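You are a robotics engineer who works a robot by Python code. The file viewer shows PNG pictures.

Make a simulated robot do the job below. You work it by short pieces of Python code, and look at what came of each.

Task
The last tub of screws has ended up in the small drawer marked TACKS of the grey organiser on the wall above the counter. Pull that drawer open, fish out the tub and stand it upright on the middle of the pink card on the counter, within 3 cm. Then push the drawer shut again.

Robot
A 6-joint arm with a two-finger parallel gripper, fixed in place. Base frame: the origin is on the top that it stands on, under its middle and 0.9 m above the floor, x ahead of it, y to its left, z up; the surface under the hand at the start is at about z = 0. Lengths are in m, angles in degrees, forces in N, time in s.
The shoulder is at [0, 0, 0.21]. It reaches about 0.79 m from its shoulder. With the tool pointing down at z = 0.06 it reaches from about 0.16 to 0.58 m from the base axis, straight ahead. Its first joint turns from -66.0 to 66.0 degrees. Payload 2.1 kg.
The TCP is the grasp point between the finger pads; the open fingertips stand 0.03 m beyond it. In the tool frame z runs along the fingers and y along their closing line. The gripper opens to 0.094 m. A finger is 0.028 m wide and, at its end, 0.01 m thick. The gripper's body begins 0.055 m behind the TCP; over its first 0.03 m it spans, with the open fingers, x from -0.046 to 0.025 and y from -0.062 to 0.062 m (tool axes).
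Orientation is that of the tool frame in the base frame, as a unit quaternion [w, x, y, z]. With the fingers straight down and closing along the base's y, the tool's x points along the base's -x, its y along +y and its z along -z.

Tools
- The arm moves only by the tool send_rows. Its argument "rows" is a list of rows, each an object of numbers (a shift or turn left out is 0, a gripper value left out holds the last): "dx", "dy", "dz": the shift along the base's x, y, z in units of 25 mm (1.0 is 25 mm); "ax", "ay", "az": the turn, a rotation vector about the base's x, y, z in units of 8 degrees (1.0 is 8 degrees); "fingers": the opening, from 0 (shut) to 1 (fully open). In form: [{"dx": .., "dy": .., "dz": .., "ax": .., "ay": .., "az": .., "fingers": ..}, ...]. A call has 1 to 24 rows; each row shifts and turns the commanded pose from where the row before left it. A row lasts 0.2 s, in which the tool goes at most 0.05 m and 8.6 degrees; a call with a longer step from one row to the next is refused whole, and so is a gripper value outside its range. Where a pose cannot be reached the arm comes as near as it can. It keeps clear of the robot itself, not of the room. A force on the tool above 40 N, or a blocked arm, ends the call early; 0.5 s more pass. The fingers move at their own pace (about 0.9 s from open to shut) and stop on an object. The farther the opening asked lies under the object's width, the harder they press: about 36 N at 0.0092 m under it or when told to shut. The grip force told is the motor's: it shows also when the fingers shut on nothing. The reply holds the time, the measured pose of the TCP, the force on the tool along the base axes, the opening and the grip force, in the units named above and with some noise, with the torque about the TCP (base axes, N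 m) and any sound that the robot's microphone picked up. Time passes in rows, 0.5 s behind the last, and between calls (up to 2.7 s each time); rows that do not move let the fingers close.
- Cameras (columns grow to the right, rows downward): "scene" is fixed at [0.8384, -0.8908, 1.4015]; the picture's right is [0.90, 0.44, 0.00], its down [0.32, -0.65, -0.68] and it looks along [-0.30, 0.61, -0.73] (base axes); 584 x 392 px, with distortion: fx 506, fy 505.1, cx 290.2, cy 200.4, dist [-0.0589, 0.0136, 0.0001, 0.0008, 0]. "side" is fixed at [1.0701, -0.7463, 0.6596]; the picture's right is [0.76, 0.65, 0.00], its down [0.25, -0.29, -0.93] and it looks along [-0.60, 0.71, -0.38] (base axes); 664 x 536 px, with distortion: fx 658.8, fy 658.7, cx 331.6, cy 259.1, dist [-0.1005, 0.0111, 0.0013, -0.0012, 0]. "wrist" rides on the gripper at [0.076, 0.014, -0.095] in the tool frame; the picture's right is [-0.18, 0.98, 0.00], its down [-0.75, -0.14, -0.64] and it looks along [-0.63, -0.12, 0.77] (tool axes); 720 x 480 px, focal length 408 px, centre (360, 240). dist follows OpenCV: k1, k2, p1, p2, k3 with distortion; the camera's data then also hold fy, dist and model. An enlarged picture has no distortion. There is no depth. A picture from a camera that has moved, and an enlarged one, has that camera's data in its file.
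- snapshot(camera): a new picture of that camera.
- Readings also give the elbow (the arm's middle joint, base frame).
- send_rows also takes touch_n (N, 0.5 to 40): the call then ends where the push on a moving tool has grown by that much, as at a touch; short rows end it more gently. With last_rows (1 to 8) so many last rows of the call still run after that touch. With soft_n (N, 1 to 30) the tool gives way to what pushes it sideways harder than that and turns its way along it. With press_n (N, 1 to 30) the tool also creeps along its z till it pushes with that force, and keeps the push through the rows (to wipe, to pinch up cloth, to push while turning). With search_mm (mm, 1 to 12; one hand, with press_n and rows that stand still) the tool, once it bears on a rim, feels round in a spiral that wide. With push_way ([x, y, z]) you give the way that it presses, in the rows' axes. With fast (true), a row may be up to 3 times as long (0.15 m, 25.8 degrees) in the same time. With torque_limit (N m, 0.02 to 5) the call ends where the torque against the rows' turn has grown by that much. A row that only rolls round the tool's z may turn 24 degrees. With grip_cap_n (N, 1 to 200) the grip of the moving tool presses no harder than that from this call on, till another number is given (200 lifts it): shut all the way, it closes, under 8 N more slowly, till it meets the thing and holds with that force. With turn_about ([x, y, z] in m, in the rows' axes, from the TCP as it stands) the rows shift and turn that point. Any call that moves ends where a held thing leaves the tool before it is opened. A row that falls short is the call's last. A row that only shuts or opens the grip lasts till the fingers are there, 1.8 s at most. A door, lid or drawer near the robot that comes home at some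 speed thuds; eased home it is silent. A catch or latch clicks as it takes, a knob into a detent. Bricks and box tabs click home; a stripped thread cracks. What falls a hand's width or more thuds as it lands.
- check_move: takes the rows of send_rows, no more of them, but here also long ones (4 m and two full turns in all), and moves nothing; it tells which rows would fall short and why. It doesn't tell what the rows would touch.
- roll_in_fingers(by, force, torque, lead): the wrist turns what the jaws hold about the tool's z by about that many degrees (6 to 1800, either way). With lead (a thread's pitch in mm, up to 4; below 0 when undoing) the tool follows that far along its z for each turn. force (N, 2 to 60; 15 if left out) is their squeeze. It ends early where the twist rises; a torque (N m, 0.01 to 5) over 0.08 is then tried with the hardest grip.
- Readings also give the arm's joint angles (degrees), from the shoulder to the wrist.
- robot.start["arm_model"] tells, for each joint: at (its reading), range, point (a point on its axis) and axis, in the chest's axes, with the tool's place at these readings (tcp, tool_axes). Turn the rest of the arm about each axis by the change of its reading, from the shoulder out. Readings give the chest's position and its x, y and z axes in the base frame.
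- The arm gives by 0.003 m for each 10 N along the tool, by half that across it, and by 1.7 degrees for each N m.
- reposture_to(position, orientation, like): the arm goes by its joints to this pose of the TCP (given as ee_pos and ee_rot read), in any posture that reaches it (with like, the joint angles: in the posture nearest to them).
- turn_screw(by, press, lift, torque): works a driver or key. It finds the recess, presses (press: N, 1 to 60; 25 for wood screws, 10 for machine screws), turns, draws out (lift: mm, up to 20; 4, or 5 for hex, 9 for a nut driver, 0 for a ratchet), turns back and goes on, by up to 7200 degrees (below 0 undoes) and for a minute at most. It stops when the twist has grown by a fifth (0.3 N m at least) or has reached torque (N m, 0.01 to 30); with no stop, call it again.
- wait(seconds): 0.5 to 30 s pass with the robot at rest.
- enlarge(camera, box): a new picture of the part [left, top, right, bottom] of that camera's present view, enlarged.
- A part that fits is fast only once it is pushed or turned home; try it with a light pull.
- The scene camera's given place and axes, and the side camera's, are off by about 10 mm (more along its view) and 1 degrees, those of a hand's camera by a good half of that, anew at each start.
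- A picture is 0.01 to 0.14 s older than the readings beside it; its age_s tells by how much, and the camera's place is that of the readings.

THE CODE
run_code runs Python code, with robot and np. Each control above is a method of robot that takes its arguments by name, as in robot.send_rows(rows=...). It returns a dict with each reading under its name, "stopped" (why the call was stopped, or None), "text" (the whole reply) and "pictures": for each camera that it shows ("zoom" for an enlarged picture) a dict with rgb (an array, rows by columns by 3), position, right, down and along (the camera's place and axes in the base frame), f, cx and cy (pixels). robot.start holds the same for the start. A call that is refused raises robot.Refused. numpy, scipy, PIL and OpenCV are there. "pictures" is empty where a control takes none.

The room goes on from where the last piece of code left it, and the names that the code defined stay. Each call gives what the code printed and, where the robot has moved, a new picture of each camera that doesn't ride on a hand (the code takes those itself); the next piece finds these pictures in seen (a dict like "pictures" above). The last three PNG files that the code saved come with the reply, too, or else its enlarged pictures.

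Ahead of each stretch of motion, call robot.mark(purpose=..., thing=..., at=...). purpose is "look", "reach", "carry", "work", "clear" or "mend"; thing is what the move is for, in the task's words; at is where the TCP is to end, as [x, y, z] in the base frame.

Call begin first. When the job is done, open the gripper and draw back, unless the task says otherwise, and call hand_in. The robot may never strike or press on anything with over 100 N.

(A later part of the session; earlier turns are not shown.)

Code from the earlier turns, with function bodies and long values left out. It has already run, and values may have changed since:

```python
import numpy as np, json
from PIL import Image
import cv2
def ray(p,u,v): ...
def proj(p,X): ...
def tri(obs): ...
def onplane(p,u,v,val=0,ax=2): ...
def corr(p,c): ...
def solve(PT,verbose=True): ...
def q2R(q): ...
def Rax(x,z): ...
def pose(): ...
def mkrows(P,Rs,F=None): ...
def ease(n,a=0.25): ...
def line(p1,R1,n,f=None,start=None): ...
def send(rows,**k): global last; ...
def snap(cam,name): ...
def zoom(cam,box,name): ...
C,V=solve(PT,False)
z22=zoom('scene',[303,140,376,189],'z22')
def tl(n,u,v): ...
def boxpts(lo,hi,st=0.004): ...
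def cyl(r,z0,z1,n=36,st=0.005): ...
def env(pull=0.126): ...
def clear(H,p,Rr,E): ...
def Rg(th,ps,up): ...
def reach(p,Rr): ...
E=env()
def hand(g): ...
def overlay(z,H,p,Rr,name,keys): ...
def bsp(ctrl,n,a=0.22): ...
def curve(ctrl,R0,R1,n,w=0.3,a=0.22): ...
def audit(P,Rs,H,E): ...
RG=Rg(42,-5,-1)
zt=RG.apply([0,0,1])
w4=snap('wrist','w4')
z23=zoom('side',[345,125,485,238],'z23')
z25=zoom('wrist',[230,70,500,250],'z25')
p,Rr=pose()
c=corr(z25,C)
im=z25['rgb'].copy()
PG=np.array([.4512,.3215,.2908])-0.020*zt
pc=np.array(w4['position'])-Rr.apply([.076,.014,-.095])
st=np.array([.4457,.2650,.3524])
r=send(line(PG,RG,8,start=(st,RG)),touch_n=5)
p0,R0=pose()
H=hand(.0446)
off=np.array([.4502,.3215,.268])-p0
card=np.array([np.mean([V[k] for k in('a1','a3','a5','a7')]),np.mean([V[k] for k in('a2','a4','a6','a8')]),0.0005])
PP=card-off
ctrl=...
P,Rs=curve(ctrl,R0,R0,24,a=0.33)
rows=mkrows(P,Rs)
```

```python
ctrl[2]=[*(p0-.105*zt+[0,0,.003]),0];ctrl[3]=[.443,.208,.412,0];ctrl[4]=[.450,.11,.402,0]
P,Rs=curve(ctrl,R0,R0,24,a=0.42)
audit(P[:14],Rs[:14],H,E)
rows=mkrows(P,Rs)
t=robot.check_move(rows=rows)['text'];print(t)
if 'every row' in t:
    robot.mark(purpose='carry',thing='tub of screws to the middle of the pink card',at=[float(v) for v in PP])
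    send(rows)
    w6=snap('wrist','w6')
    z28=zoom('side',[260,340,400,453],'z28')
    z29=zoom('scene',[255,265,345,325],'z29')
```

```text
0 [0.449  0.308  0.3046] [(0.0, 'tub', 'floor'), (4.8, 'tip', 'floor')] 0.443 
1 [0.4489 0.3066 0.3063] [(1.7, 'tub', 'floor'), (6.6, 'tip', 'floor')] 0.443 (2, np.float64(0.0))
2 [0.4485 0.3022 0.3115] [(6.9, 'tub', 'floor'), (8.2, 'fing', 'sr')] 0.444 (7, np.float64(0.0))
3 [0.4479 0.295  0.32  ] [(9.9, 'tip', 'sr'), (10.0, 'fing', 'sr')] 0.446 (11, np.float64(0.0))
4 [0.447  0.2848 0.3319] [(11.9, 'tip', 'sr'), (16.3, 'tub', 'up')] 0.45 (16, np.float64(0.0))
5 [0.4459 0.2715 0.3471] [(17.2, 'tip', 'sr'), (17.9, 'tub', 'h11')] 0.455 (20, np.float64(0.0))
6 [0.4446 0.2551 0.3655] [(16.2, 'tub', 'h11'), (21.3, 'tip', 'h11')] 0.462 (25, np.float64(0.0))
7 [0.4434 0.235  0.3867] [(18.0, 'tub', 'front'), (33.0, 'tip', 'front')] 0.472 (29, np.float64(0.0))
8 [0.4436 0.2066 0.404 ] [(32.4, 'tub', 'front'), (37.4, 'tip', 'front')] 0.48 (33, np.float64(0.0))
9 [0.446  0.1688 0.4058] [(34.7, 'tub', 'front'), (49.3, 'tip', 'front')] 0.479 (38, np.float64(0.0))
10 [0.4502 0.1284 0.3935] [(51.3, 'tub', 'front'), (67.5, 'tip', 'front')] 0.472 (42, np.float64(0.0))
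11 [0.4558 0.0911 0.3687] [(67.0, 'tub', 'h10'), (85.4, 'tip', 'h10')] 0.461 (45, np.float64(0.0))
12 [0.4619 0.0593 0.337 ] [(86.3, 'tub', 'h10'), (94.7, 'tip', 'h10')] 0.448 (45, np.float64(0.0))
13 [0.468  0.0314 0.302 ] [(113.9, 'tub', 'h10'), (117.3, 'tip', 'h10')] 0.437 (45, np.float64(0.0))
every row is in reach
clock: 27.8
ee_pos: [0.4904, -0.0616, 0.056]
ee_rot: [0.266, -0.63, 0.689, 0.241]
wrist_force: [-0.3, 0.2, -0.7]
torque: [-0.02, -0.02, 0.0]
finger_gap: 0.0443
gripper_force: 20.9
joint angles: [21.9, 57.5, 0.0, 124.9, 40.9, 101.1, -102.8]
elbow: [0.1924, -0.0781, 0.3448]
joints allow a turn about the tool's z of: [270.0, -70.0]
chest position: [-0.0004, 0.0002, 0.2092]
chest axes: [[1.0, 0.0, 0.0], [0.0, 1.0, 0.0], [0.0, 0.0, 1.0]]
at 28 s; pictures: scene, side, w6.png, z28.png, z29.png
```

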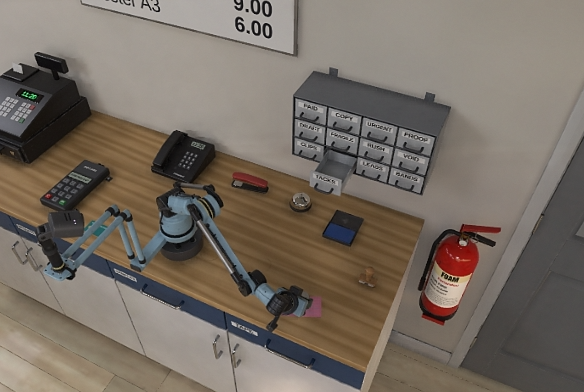

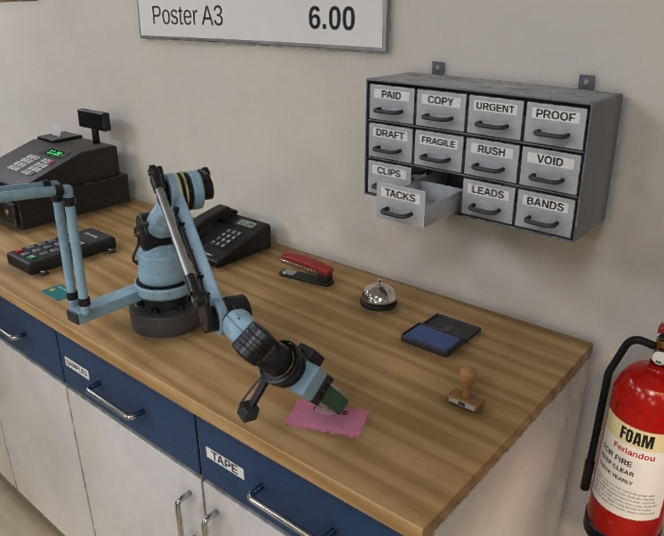

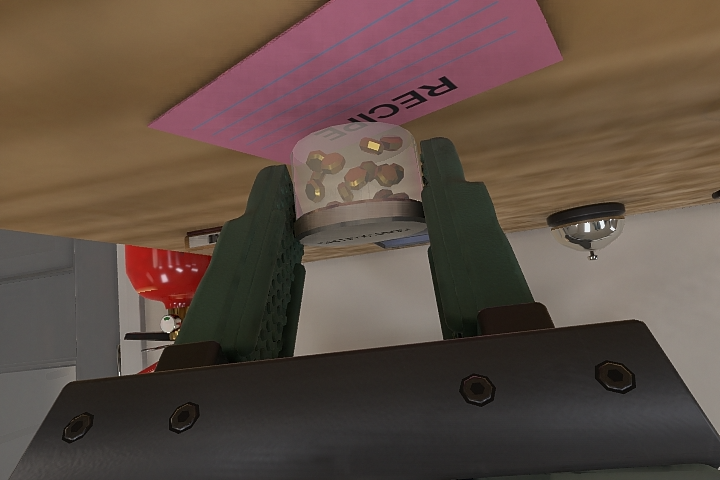

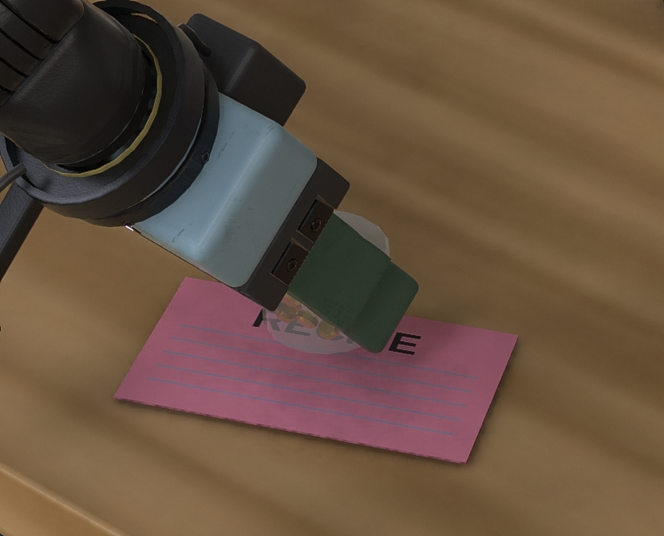

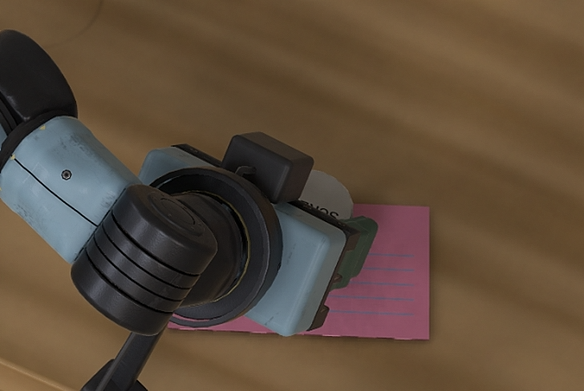

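```python
p,Rr=pose()
for z,nm in ((w6,'o4.png'),(z28,'o5.png'),(z29,'o6.png')):
    c=corr(z,C);im=z['rgb'].copy()
    for t in np.linspace(0,2*np.pi,40):
        for h,rr in ((0,.0215),(.032,.0228)):
            u=proj(c,p+off+[rr*np.cos(t),rr*np.sin(t),h]);cv2.circle(im,tuple(np.round(u).astype(int)),1,(255,255,0),-1)
    for k in (1,3,5,7):
        u=proj(c,[V[f'a{k}'],V[f'a{k+1}'],.0005]);cv2.circle(im,tuple(np.round(u).astype(int)),2,(0,255,255),-1)
    Image.fromarray(im).save(nm)
c=corr(w6,C);A=onplane(c,148,126,.001);B=onplane(c,563,60,.001);print(A,B,(A+B)/2,p+off)
```

```text
[ 0.5671 -0.057   0.001 ] [ 0.4167 -0.0347  0.001 ] [ 0.4919 -0.0458  0.001 ] [ 0.4916 -0.0481  0.0194]
at 28 s; pictures: o4.png, o5.png, o6.png
```

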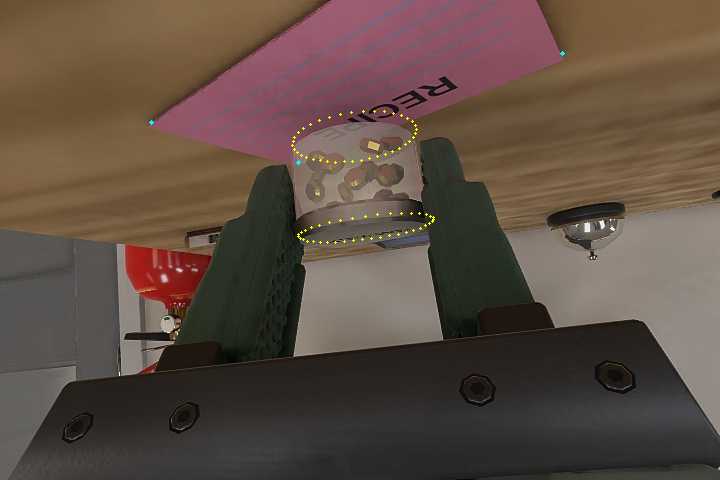

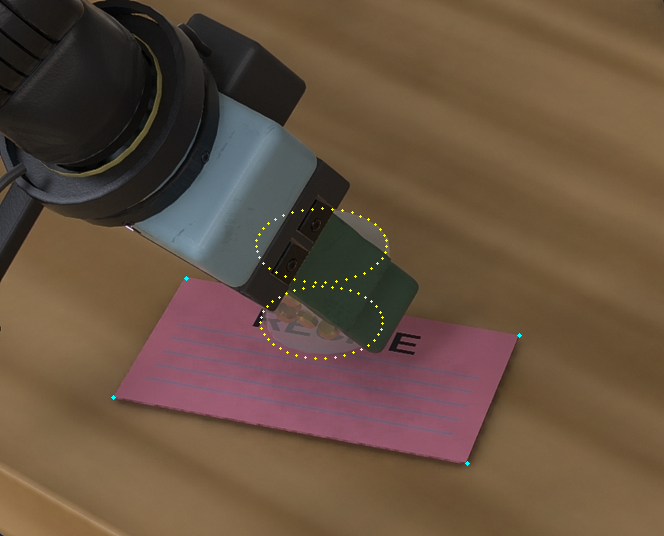

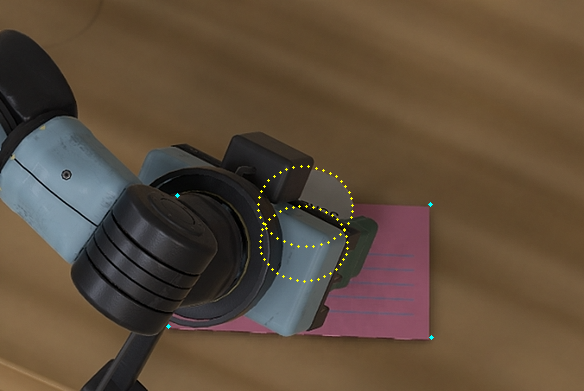

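```python
robot.mark(purpose='carry',thing='tub of screws to the middle of the pink card',at=[float(v) for v in PP])
r=send([{'dz':-d/25} for d in (4,4,4,3,2,1.5,1.5,1.5,1.5,1.5)],touch_n=2.5)
w7=snap('wrist','w7')
z30=zoom('side',[260,340,400,453],'z30')
```

```text
clock: 29.9
ee_pos: [0.4903, -0.0619, 0.0367]
ee_rot: [0.266, -0.63, 0.689, 0.241]
wrist_force: [0.0, -0.1, -0.5]
torque: [0.0, -0.01, 0.0]
finger_gap: 0.0443
gripper_force: 20.6
joint angles: [22.0, 60.4, 0.0, 127.3, 40.9, 101.1, -102.8]
elbow: [0.2004, -0.0826, 0.3325]
joints allow a turn about the tool's z of: [270.0, -70.0]
chest position: [-0.0004, 0.0002, 0.2092]
chest axes: [[1.0, 0.0, 0.0], [0.0, 1.0, 0.0], [0.0, 0.0, 1.0]]
stopped in row 8: the force on the tool changed by as much as was asked; the commanded pose now lies on the row's line, as far along as the tool got
at 30 s; pictures: scene, side, w7.png, z30.png
```

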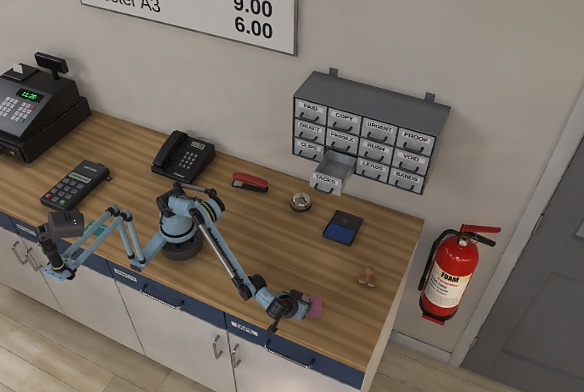

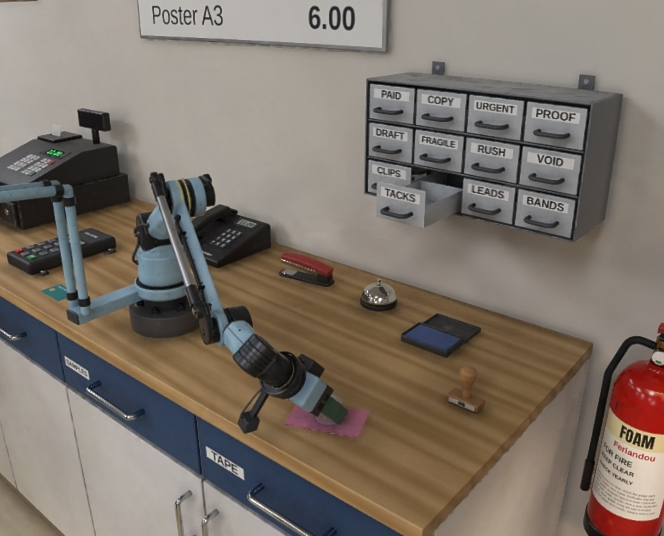

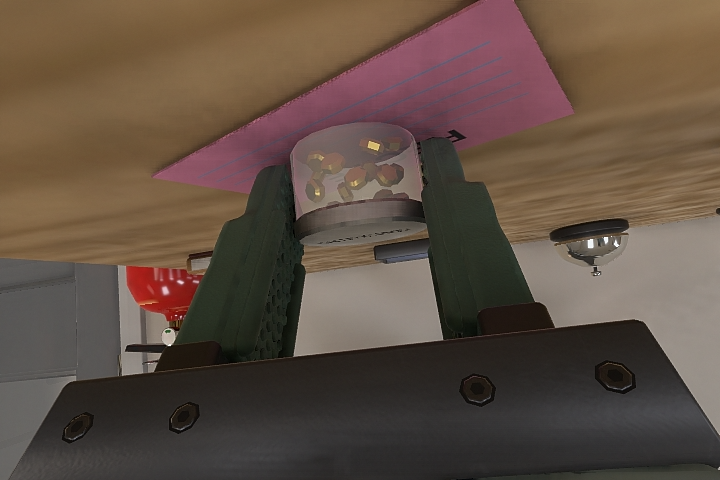

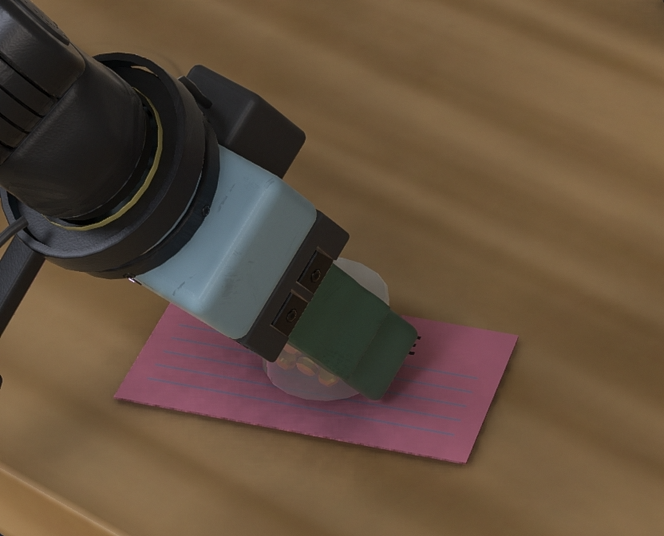

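```python
p0,R0=pose()
RP=Rg(90,0,-1)
ctrl=[[*p0,0],[*(p0+[0,-.012,.035]),0],[*(p0+[0,-.02,.09]),0],[.47,-.03,.21,.45],[.447,.06,.2877,.95],[.4445,.11,.2877,1],[.4445,.143,.2877,1]]
P,Rs=curve(ctrl,R0,RP,17,a=0.3)
F=[0.0 if q[2]>.10 else None for q in P]
E2=env();E2['tub']=([.468,-.071,0],[.515,-.025,.033]);E2['top']=([-1,-.17,-.03],[.75,.5,0])
audit(P,Rs,hand(.066),E2)
rows=mkrows(P,Rs,F)
t=robot.check_move(rows=rows+[{'dy':5.6}])['text'];print(t)
if 'every row' in t:
    robot.mark(purpose='clear',thing='tub of screws',at=[float(v) for v in p0])
    send([{'fingers':0.70}])
    robot.mark(purpose='reach',thing='handle of the drawer marked TACKS',at=[.4445,.143,.2877])
    send(rows)
    w8=snap('wrist','w8')
    z31=zoom('side',[260,340,400,453],'z31')
    z32=zoom('side',[335,145,475,258],'z32')
```

```text
0 [ 0.4903 -0.0619  0.0367] [(4.9, 'tip', 'top'), (7.6, 'fing', 'tub')] 0.416 
1 [ 0.4903 -0.0632  0.0407] [(7.7, 'tip', 'tub'), (7.9, 'fing', 'tub')] 0.416 (4, np.float64(0.0))
2 [ 0.4903 -0.067   0.0528] [(8.2, 'tip', 'tub'), (14.1, 'fing', 'tub')] 0.417 (13, np.float64(0.0))
3 [ 0.4901 -0.0719  0.0732] [(12.5, 'tip', 'tub'), (31.7, 'fing', 'tub')] 0.419 (21, np.float64(0.2))
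4 [ 0.4891 -0.0744  0.1017] [(38.2, 'tip', 'tub'), (59.1, 'fing', 'tub')] 0.422 (29, np.float64(1.0))
5 [ 0.4861 -0.0696  0.1329] [(69.3, 'tip', 'tub'), (88.3, 'fing', 'tub')] 0.423 (32, np.float64(3.2))
6 [ 0.4814 -0.0585  0.1599] [(97.1, 'tip', 'tub'), (113.8, 'fing', 'tub')] 0.422 (30, np.float64(5.0))
7 [ 0.4764 -0.0447  0.1824] [(121.1, 'tip', 'tub'), (135.6, 'fing', 'tub')] 0.419 (27, np.float64(5.4))
8 [ 0.4712 -0.0291  0.2028] [(143.7, 'tip', 'tub'), (153.5, 'cam', 'tub')] 0.414 (26, np.float64(5.5))
9 [ 0.4661 -0.0118  0.2218] [(151.5, 'cam', 'tub'), (167.6, 'tip', 'tub')] 0.407 (26, np.float64(5.5))
10 [0.4609 0.0071 0.24  ] [(145.7, 'tip', 'h10'), (150.1, 'cam', 'tub')] 0.4 (27, np.float64(5.4))
11 [0.4559 0.0282 0.257 ] [(121.9, 'tip', 'h10'), (146.9, 'cam', 'tub')] 0.391 (28, np.float64(5.3))
12 [0.451  0.0526 0.2723] [(97.5, 'tip', 'h10'), (125.2, 'fing', 'h10')] 0.38 (29, np.float64(5.1))
13 [0.4473 0.0794 0.2827] [(71.8, 'tip', 'h10'), (99.8, 'fing', 'h10')] 0.371 (29, np.float64(3.9))
14 [0.4453 0.1056 0.2868] [(46.3, 'tip', 'h10'), (74.3, 'fing', 'h10')] 0.363 (27, np.float64(2.0))
15 [0.4446 0.1262 0.2876] [(25.9, 'tip', 'h10'), (53.8, 'fing', 'h10')] 0.359 (21, np.float64(0.6))
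16 [0.4445 0.1388 0.2877] [(13.4, 'tip', 'h10'), (41.3, 'fing', 'h10')] 0.357 (13, np.float64(0.1))
17 [0.4445 0.143  0.2877] [(9.2, 'tip', 'h10'), (37.1, 'fing', 'h10')] 0.356 (4, np.float64(0.0))
every row is in reach
clock: 30.7
ee_pos: [0.4903, -0.0619, 0.0367]
ee_rot: [0.266, -0.63, 0.689, 0.241]
wrist_force: [1.0, 0.3, 0.6]
mean force: [-0.1, -0.28, 0.21]
torque: [-0.01, 0.04, 0.05]
finger_gap: 0.0653
gripper_force: 0.1
joint angles: [22.0, 60.4, 0.0, 127.3, 40.9, 101.1, -102.8]
elbow: [0.2004, -0.0826, 0.3325]
joints allow a turn about the tool's z of: [270.0, -70.0]
chest position: [-0.0004, 0.0002, 0.2092]
chest axes: [[1.0, 0.0, 0.0], [0.0, 1.0, 0.0], [0.0, 0.0, 1.0]]
clock: 34.5
ee_pos: [0.4463, 0.142, 0.2882]
ee_rot: [-0.499, 0.501, -0.5, -0.501]
wrist_force: [0.3, -0.6, 0.5]
torque: [0.0, 0.0, 0.02]
finger_gap: 0.0
gripper_force: 14.0
joint angles: [6.7, 33.1, 0.0, 121.8, 90.0, 97.0, -90.0]
elbow: [0.1369, -0.0143, 0.4231]
joints allow a turn about the tool's z of: [260.0, -80.0]
chest position: [-0.0004, 0.0002, 0.2092]
chest axes: [[1.0, 0.0, 0.0], [0.0, 1.0, 0.0], [0.0, 0.0, 1.0]]
at 35 s; pictures: scene, side, w8.png, z31.png, z32.png
```

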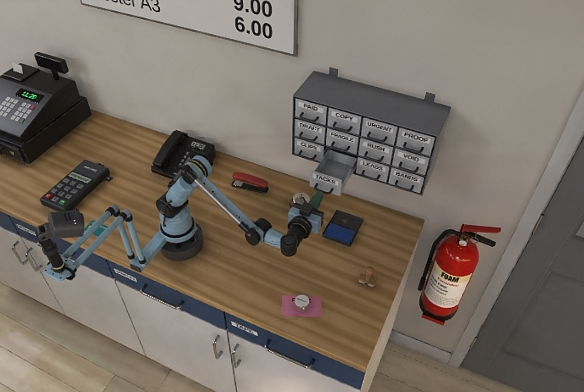

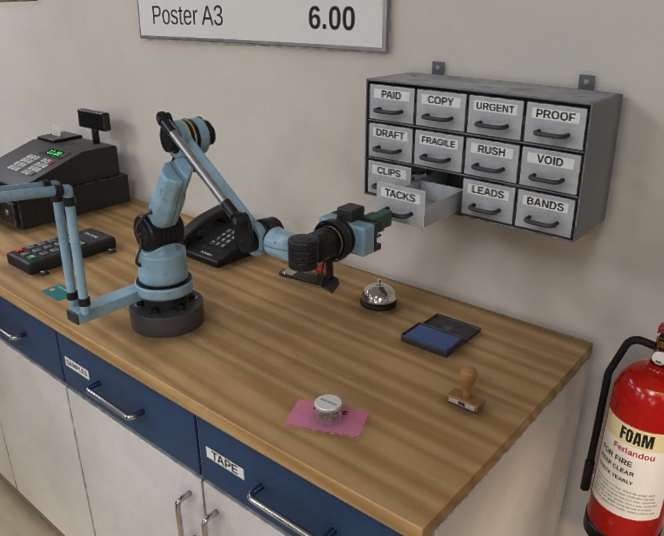

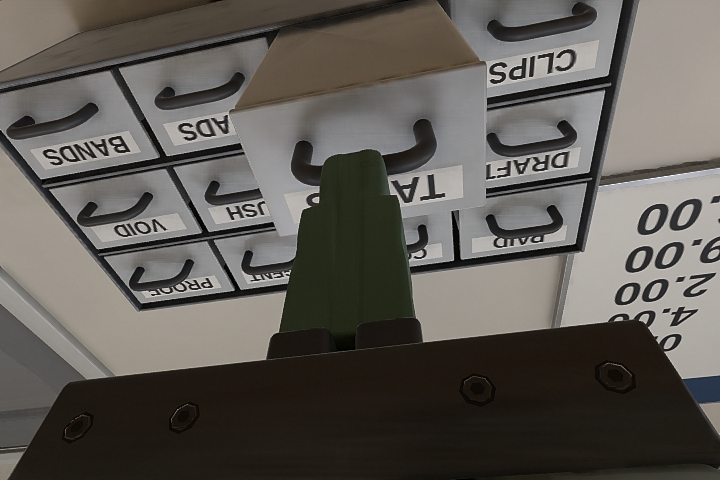

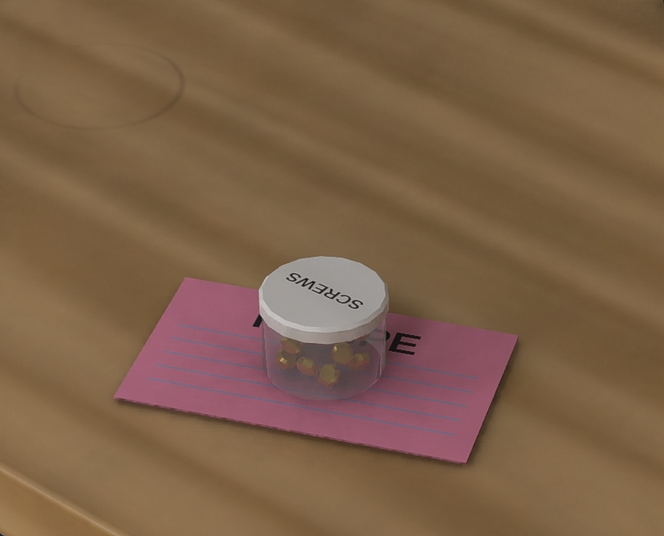

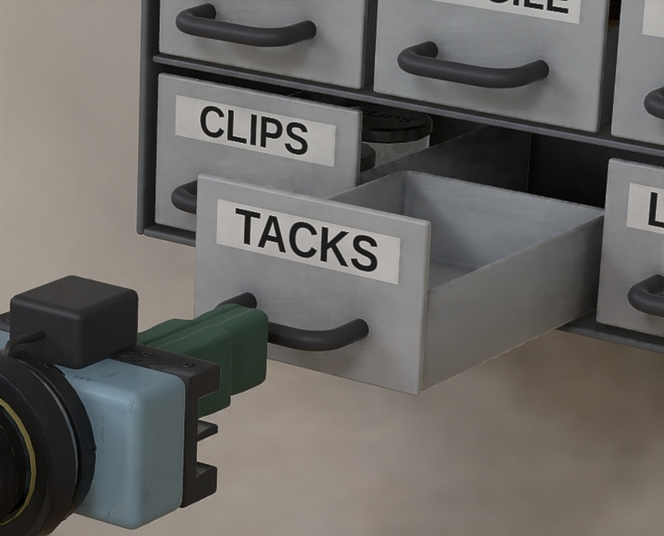

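```python
robot.mark(purpose='work',thing='drawer marked TACKS (push shut)',at=[.445,.279,.288])
r=send([{'dy':d/25} for d in [5]+[10]*12+[4,3,3,3,3,3]],touch_n=7)
w9=snap('wrist','w9')
z33=zoom('side',[385,145,495,235],'z33')
z34=zoom('scene',[292,125,392,192],'z34')
```

```text
clock: 41.2
ee_pos: [0.4454, 0.2776, 0.286]
ee_rot: [-0.498, 0.502, -0.499, -0.501]
wrist_force: [-0.4, -0.5, -1.0]
torque: [-0.02, 0.03, 0.0]
finger_gap: 0.0
gripper_force: 13.9
joint angles: [-10.4, 33.9, 0.0, 121.4, 89.9, 79.9, -90.0]
elbow: [0.1382, 0.0244, 0.4177]
joints allow a turn about the tool's z of: [260.0, -80.0]
chest position: [-0.0004, 0.0002, 0.2092]
chest axes: [[1.0, 0.0, 0.0], [0.0, 1.0, 0.0], [0.0, 0.0, 1.0]]
heard: thud
stopped in row 19: the force on the tool changed by as much as was asked; the commanded pose now lies on the row's line, as far along as the tool got
at 41 s; pictures: scene, side, w9.png, z33.png, z34.png
```

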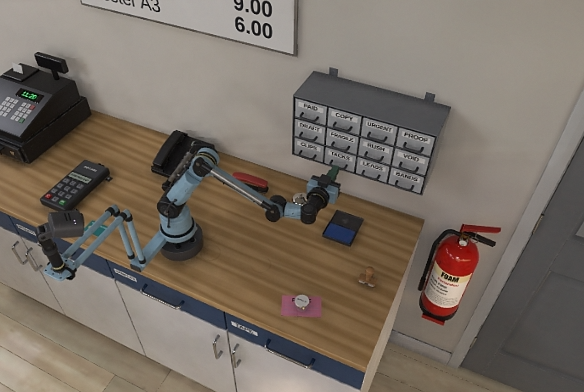

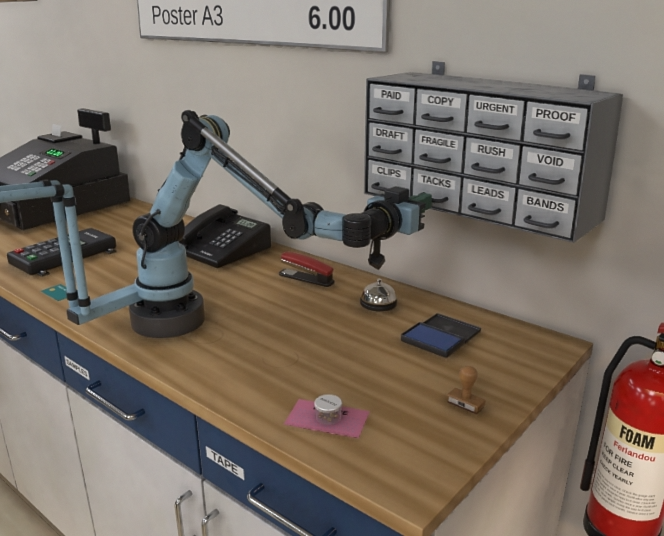

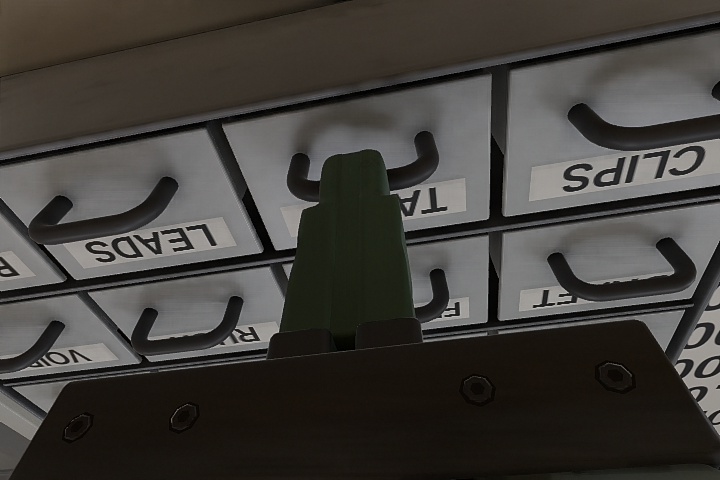

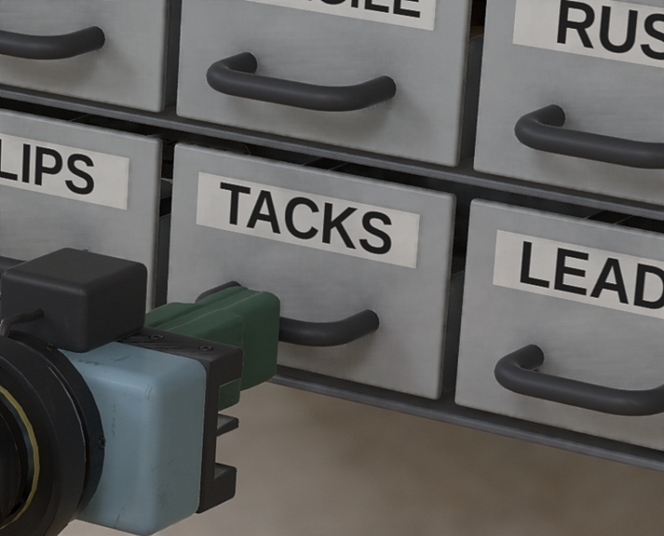

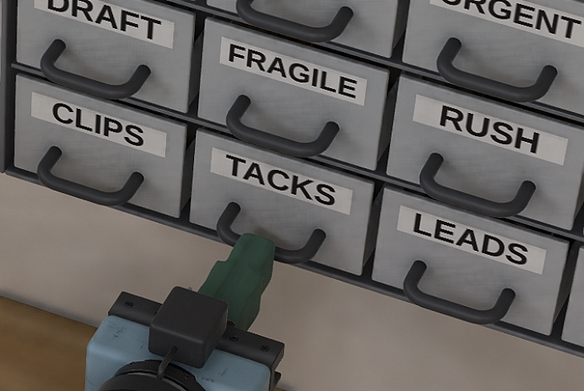

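```python
p,Rr=pose()
goal=p+[0,-.12,.02]
robot.mark(purpose='clear',thing='drawer marked TACKS',at=[float(v) for v in goal])
rows=line(goal,Rr,9)
for q in rows[2:]: q['fingers']=1.0
send(rows)
z35=zoom('side',[385,145,495,235],'z35')
z36=zoom('scene',[255,265,345,325],'z36')
z37=zoom('side',[270,260,510,450],'z37')
print('tub lid',onplane(corr(z31,C),324,292,.0325),'card',card)
```

```text
clock: 43.2
ee_pos: [0.4444, 0.158, 0.3068]
ee_rot: [-0.498, 0.502, -0.5, -0.5]
wrist_force: [-0.2, 0.0, -0.1]
torque: [-0.02, -0.02, -0.03]
finger_gap: 0.0939
gripper_force: 0.1
joint angles: [4.7, 30.1, 0.0, 118.2, 89.9, 94.8, -90.0]
elbow: [0.1269, -0.0121, 0.4258]
joints allow a turn about the tool's z of: [260.0, -80.0]
chest position: [-0.0004, 0.0002, 0.2092]
chest axes: [[1.0, 0.0, 0.0], [0.0, 1.0, 0.0], [0.0, 0.0, 1.0]]
tub lid [ 0.4932 -0.0484  0.0325] card [ 0.4911 -0.0485  0.0005]
at 43 s; pictures: scene, side, z35.png, z36.png, z37.png
```

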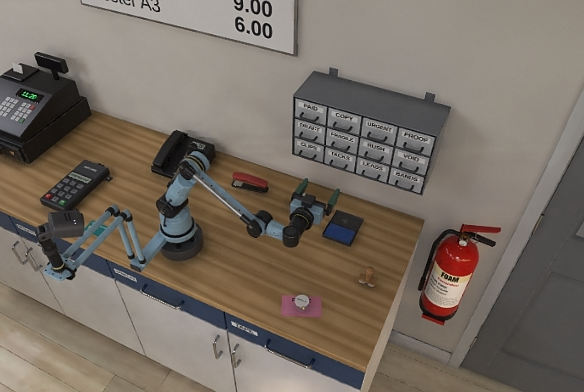

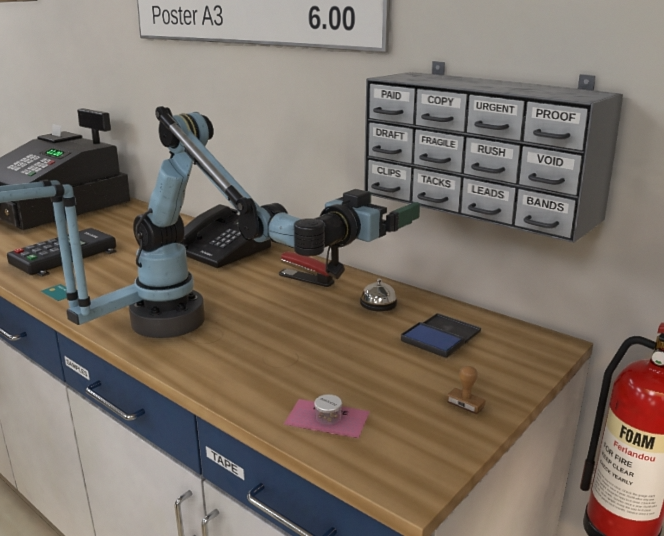

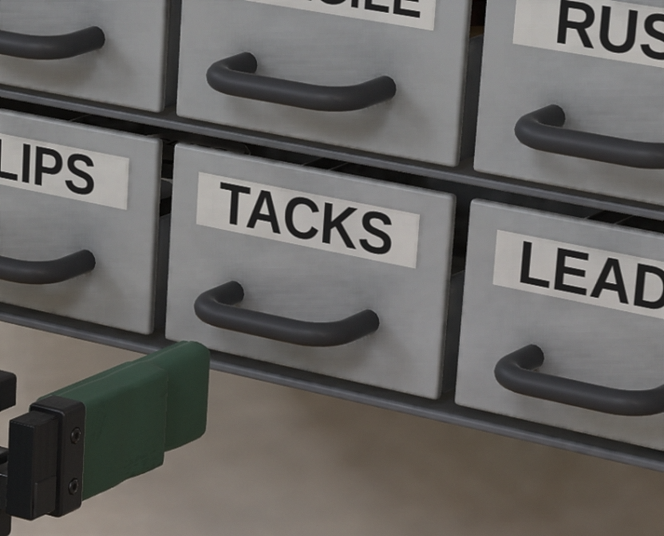

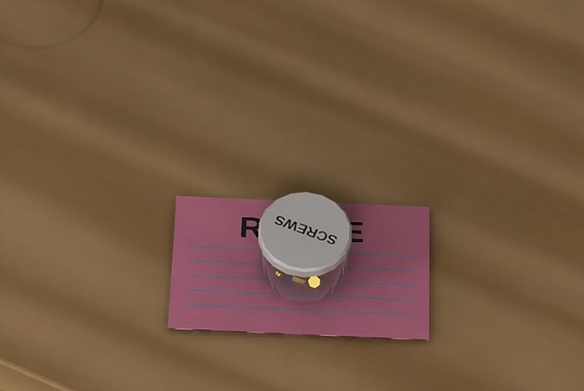

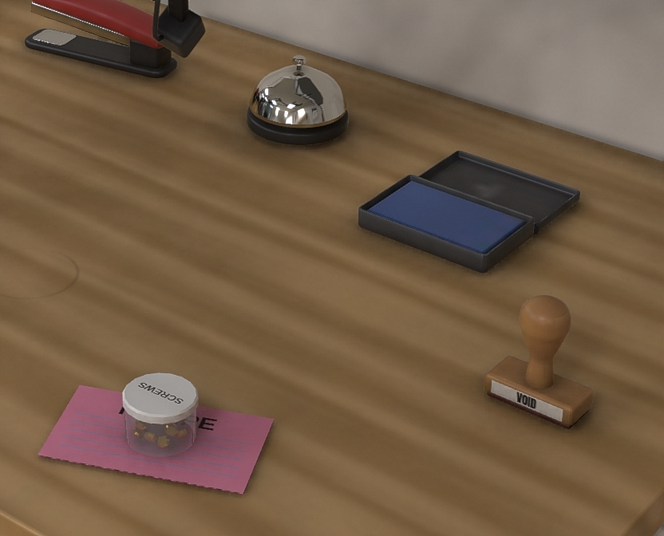

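Request:
hand_in()

```text
Handed in.
```

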